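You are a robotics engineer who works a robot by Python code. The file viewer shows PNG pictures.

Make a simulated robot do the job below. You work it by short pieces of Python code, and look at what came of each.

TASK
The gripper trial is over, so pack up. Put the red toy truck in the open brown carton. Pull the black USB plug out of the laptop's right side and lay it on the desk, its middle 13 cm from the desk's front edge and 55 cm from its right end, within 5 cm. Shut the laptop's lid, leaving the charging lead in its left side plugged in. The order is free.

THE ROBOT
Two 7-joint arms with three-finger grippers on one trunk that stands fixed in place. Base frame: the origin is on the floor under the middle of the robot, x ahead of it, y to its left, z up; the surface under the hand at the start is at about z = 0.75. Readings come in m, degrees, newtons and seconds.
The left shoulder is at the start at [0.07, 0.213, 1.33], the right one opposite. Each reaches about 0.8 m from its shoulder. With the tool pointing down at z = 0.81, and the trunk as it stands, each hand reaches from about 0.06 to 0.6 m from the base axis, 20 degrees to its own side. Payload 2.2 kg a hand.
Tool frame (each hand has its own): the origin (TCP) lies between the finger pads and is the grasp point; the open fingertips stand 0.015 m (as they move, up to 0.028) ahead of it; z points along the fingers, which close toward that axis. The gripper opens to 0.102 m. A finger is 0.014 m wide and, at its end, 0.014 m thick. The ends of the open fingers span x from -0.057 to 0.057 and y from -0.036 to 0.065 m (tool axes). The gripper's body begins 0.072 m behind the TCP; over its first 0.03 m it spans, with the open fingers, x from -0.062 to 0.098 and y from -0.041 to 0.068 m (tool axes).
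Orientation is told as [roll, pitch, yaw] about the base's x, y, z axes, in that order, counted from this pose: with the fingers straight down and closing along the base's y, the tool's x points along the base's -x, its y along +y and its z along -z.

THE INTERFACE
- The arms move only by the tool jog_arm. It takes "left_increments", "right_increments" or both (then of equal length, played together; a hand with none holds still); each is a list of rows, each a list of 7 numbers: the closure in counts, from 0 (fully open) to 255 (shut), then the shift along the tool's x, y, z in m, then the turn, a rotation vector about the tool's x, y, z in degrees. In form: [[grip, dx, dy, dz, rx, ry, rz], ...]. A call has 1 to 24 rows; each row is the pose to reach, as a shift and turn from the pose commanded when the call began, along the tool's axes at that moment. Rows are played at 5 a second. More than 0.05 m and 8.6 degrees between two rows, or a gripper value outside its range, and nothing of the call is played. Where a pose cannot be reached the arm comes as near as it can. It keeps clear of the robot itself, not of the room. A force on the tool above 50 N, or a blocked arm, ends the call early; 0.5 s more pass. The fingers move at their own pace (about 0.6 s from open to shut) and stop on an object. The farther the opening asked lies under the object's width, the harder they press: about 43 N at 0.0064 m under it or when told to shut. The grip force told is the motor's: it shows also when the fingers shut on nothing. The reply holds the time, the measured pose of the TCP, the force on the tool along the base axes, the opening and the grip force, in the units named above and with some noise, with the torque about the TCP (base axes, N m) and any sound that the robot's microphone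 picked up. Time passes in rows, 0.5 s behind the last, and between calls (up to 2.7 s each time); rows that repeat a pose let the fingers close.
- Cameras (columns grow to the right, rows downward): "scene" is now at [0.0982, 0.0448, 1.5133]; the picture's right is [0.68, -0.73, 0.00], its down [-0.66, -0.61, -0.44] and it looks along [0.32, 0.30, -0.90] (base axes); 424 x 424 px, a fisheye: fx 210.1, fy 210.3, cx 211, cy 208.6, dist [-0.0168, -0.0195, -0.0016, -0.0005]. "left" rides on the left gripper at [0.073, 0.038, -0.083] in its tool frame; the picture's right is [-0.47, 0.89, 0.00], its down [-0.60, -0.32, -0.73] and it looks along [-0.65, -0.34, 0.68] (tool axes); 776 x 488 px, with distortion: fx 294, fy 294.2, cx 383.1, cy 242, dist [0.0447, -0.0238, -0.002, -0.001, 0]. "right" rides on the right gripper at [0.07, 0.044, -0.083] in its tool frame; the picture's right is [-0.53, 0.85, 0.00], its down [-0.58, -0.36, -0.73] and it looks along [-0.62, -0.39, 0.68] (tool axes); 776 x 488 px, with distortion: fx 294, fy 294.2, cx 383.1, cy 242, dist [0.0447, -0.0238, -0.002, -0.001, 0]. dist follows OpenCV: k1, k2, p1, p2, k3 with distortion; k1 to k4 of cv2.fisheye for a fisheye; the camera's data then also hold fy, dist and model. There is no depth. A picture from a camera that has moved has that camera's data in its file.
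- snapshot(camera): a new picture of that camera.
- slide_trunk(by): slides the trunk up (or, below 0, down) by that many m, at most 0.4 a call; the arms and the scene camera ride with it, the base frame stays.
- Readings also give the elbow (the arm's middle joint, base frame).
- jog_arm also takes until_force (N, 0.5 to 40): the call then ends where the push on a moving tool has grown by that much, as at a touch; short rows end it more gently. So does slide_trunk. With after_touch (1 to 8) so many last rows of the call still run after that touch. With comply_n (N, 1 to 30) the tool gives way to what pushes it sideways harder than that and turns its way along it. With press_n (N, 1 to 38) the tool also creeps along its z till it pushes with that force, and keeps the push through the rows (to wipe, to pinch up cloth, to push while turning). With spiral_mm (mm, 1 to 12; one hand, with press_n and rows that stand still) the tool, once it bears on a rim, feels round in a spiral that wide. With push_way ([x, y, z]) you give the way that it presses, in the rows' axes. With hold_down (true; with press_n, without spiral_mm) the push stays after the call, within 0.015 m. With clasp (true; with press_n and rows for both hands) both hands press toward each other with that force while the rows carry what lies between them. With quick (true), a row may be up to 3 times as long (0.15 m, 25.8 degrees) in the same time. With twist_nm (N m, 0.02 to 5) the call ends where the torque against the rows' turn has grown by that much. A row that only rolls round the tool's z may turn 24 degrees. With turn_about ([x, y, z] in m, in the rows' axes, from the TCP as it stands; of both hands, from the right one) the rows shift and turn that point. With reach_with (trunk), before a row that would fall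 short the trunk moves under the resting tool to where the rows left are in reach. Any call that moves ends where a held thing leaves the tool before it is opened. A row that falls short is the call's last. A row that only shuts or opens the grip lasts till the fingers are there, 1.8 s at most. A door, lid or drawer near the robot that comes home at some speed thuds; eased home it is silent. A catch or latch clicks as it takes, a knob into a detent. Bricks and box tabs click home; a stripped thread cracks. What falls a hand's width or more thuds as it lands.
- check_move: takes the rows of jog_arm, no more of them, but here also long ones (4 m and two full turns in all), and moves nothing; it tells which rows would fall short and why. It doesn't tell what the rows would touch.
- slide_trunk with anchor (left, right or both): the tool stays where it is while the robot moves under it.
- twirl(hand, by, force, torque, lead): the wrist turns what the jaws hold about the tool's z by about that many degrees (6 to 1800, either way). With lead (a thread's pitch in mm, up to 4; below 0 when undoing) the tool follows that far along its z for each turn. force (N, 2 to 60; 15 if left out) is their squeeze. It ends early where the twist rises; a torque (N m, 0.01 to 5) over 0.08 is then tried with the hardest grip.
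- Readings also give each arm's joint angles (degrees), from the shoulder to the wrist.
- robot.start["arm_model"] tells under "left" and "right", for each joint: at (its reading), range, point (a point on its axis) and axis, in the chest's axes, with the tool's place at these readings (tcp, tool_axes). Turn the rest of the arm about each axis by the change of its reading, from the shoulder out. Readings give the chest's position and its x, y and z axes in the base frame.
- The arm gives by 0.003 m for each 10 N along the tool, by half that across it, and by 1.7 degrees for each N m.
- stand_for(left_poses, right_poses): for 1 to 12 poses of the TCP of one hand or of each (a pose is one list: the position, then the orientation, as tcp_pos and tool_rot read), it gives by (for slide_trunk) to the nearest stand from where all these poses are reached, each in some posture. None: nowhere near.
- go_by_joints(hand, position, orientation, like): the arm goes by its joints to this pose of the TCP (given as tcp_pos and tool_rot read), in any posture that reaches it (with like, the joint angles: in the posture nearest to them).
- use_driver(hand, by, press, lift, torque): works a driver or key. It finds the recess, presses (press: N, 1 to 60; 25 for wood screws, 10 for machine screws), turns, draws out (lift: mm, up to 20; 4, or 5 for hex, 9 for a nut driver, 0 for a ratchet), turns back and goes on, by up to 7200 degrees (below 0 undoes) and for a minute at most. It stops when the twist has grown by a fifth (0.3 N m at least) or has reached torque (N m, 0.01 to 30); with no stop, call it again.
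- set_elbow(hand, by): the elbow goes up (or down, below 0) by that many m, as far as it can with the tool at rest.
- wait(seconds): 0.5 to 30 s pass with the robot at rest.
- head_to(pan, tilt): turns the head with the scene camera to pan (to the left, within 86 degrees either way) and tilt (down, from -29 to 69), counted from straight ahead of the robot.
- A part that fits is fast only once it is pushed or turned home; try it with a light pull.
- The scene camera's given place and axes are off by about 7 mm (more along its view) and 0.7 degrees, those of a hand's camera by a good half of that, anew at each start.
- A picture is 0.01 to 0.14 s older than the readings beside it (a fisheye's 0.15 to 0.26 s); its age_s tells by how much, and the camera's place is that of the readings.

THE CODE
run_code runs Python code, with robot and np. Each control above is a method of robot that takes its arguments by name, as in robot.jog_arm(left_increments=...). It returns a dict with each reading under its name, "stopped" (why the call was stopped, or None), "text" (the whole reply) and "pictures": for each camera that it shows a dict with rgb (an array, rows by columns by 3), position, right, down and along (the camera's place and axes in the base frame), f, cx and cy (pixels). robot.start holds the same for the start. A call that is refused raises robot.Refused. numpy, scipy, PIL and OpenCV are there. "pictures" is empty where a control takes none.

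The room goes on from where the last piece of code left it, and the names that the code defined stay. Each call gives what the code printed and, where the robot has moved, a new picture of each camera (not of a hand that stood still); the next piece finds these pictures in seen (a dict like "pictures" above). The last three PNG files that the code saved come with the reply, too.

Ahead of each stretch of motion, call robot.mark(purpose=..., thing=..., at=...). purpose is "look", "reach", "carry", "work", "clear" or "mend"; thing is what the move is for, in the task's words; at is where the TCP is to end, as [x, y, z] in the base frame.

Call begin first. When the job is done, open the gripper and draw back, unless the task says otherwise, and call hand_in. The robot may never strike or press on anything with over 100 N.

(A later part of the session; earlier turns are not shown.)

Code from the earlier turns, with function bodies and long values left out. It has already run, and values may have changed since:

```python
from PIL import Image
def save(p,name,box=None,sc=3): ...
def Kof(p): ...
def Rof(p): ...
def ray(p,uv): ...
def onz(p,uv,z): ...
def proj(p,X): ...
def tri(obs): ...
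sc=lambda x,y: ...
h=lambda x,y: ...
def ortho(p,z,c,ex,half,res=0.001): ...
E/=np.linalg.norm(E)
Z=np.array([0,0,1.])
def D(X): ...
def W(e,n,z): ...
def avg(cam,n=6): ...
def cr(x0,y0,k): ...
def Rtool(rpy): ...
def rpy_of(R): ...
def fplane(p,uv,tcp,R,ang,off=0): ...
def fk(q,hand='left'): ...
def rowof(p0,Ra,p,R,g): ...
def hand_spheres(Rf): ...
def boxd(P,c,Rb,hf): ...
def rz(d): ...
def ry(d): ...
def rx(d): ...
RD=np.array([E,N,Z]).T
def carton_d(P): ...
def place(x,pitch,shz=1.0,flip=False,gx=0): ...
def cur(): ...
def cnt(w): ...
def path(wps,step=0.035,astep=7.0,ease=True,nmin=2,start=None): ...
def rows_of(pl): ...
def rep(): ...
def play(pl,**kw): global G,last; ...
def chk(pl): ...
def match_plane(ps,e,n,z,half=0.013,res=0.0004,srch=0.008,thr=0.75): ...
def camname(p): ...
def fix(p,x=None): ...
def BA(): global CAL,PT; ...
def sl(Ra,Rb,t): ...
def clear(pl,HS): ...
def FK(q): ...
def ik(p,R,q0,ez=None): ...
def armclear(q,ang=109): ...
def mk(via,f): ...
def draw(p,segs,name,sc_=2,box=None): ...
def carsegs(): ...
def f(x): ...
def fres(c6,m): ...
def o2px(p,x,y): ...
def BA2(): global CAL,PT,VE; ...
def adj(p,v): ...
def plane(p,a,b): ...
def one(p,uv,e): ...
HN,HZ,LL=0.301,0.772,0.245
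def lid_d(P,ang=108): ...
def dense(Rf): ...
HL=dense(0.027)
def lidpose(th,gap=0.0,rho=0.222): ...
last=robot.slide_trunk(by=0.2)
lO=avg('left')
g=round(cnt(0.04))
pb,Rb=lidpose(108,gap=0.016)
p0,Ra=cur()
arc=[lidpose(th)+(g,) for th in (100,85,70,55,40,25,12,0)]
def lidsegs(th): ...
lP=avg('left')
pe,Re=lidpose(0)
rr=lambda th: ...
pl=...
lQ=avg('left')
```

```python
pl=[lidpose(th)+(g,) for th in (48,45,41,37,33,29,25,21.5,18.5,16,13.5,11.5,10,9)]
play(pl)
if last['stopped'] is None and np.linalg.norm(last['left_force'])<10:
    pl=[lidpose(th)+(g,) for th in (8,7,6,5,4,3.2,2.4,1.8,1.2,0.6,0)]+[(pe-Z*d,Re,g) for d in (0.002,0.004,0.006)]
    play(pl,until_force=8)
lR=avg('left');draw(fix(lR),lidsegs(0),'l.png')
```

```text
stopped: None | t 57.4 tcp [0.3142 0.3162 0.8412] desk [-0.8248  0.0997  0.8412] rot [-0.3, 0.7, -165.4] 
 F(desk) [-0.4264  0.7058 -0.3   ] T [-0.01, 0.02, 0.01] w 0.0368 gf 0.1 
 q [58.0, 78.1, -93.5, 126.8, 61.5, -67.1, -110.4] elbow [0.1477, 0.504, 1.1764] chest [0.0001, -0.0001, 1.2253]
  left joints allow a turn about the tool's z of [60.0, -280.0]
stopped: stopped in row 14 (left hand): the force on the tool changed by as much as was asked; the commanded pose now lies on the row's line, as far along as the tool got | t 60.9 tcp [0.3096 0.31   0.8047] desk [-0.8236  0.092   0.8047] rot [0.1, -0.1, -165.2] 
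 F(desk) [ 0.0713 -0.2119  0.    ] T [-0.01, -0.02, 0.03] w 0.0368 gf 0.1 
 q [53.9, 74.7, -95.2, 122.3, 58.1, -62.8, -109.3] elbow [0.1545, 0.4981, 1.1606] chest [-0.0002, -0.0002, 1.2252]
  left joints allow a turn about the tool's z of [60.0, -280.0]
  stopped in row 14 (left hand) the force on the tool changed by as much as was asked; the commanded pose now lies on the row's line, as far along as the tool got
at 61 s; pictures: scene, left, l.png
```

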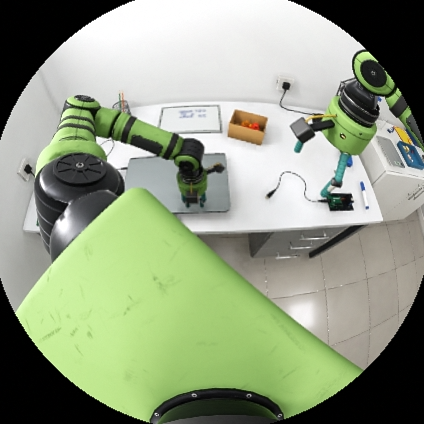

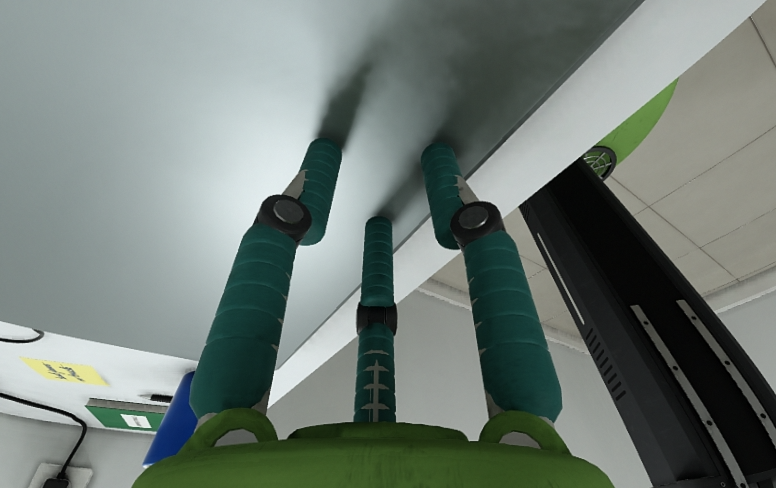

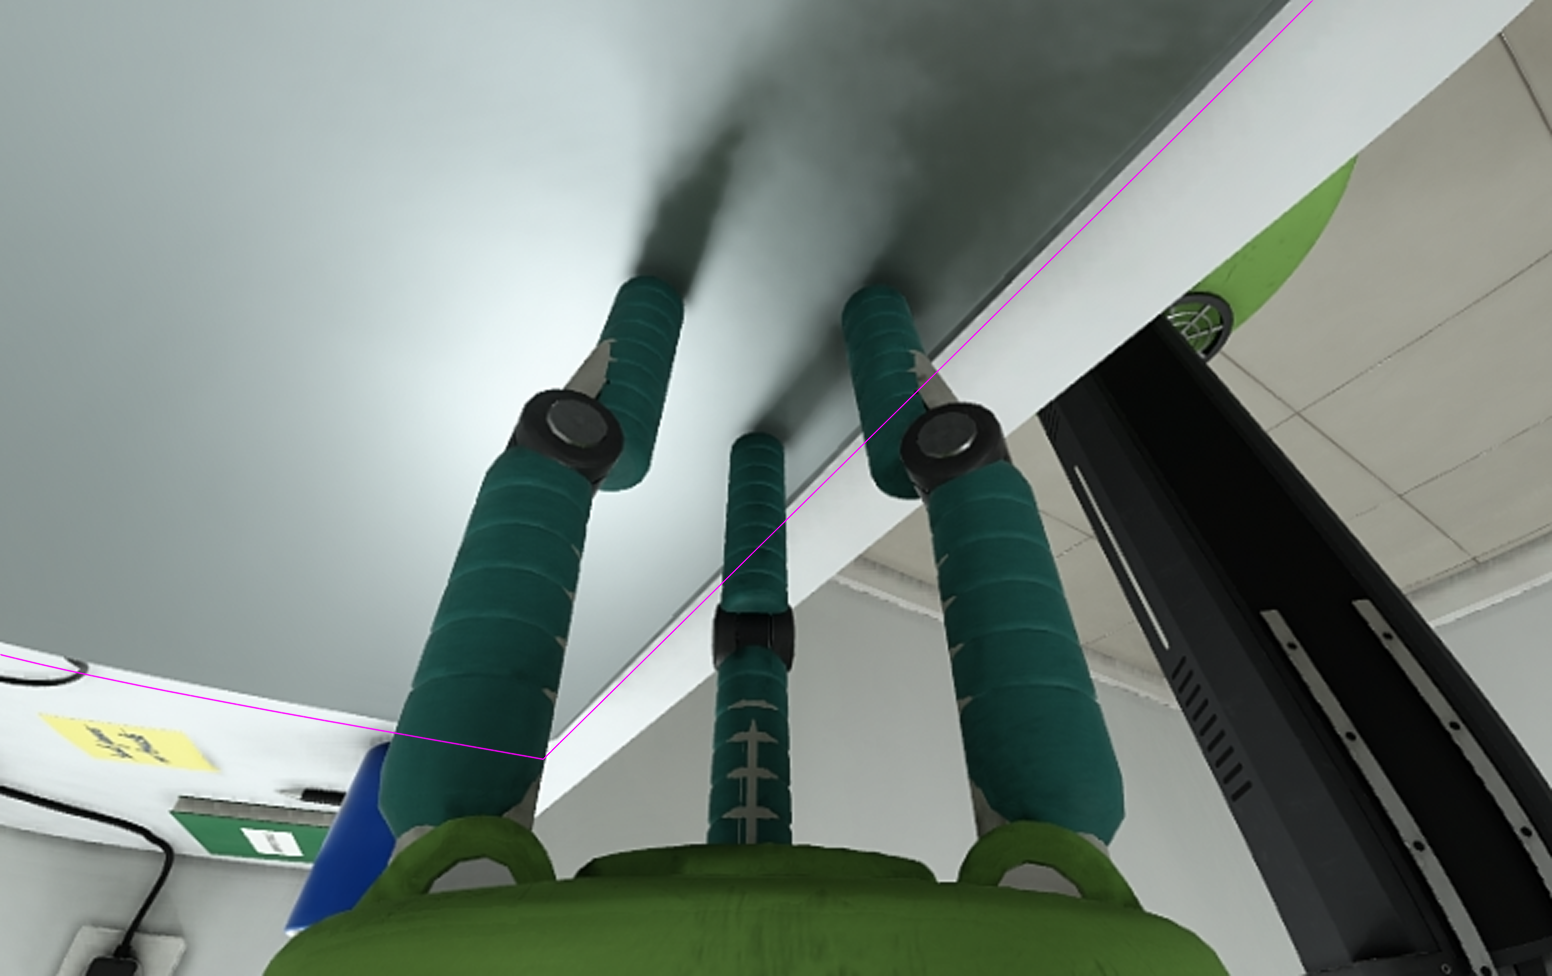

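```python
p0,Ra=cur();pf=W(-0.81,0.13,0.97)
robot.mark(purpose='clear',thing="laptop's lid",at=[float(v) for v in pf])
pl=path([(p0+Z*0.03,Ra,g),(pf,Ra,0)],step=0.03)
t=robot.check_move(left_increments=rows_of(pl))['text'];print(t)
if t.startswith('every'): play(pl)
sZ,lZ,rZ=avg('scene'),avg('left'),avg('right')
save(sZ,'s.png',(60,70,400,250),4);save(lZ,'l.png',None,2);save(rZ,'r.png',None,2)
pm=onz(rZ,(486,57),0.753);c_=onz(rZ,(341.5,279),0.75);f_=onz(rZ,(397,0),0.75);u=(f_-c_)/np.linalg.norm(f_-c_)
print('plug from right end %.3f, from front edge %.3f'%((pm-c_)@u,abs(np.cross(u,pm-c_)[2])))
```

```text
every row is in reach
stopped: None | t 62.7 tcp [0.3439 0.3267 0.9723] desk [-0.8113  0.1281  0.9723] rot [-0.1, -0.1, -165.2] 
 F(desk) [ 0.7801 -0.7755 -0.2   ] T [-0.03, 0.0, -0.01] w 0.1001 gf 0.0 
 q [70.7, 82.7, -78.3, 129.6, 83.4, -85.9, -118.3] elbow [0.1336, 0.5098, 1.2107] chest [0.0, -0.0001, 1.2253]
  left joints allow a turn about the tool's z of [50.0, -290.0]
plug from right end 0.554, from front edge 0.132
at 63 s; pictures: scene, left, s.png, l.png, r.png
```

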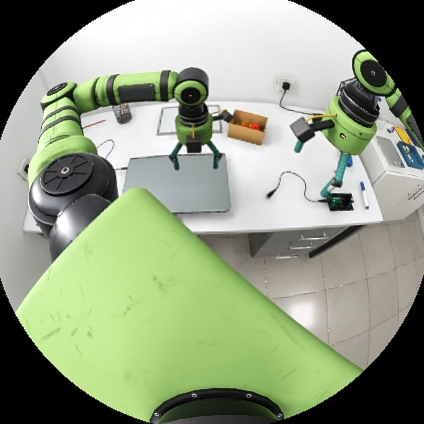

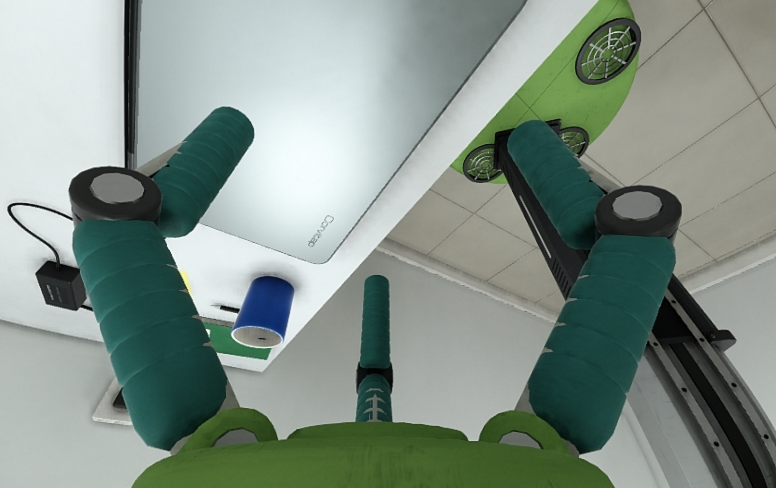

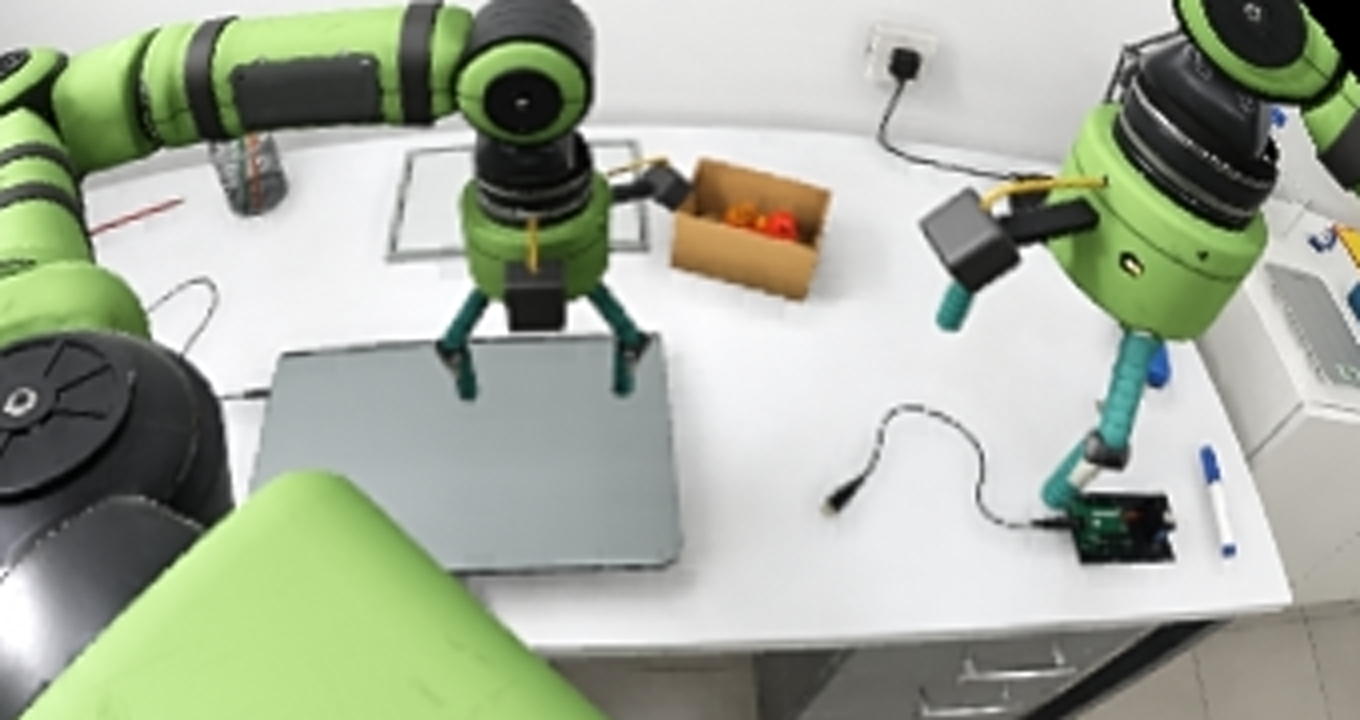

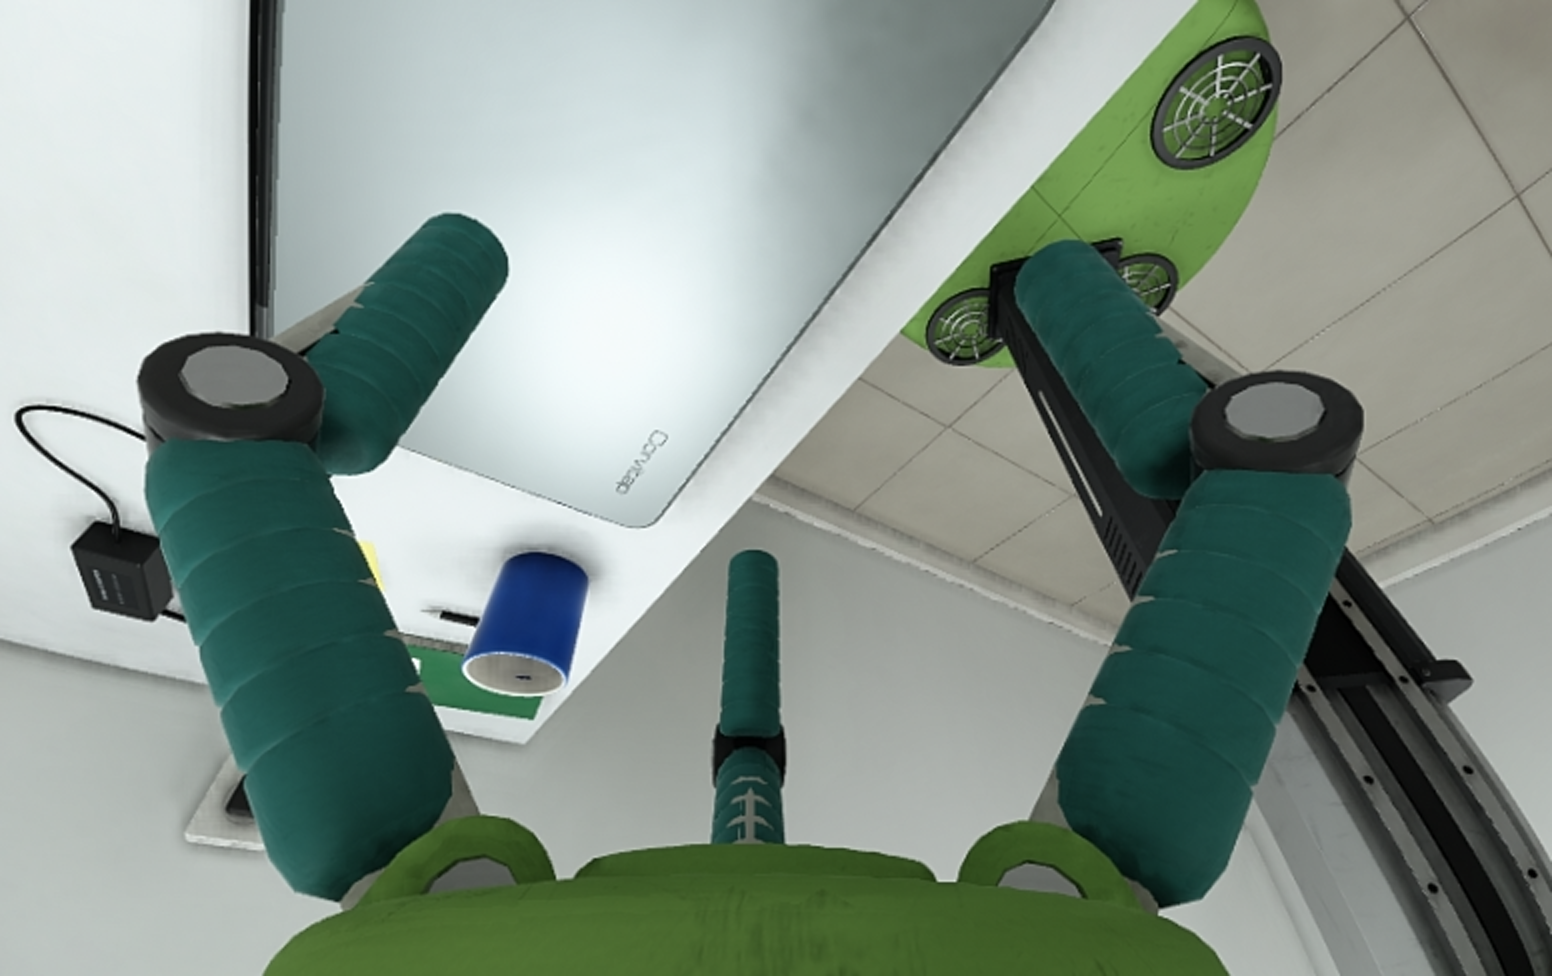

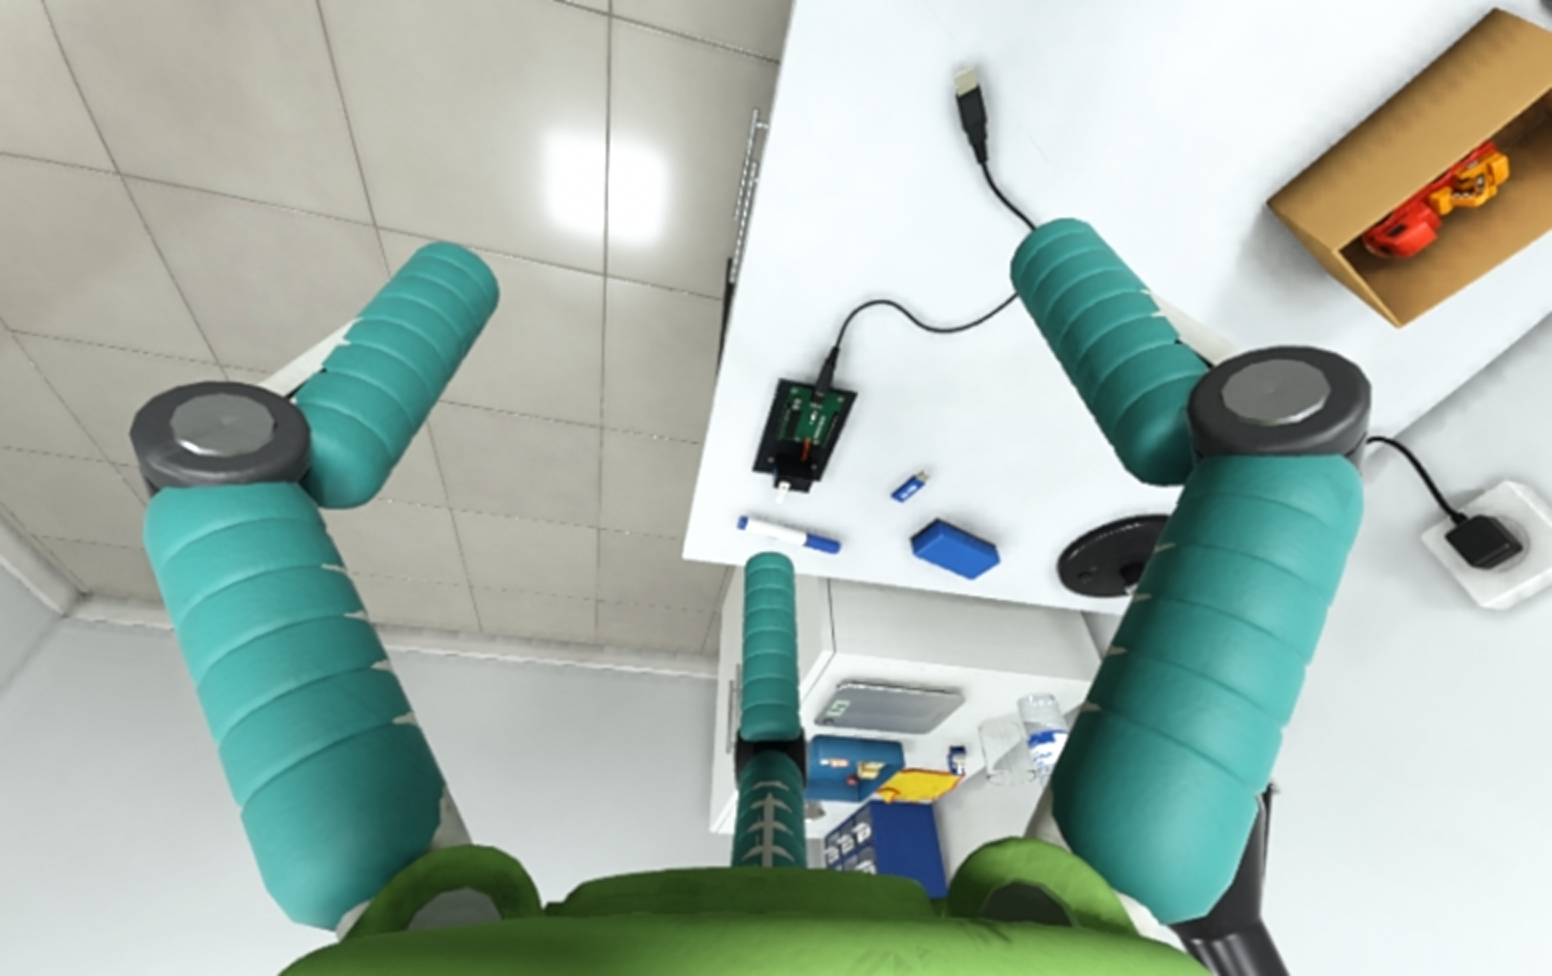

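Request:
hand_in()

```text
Handed in.
```

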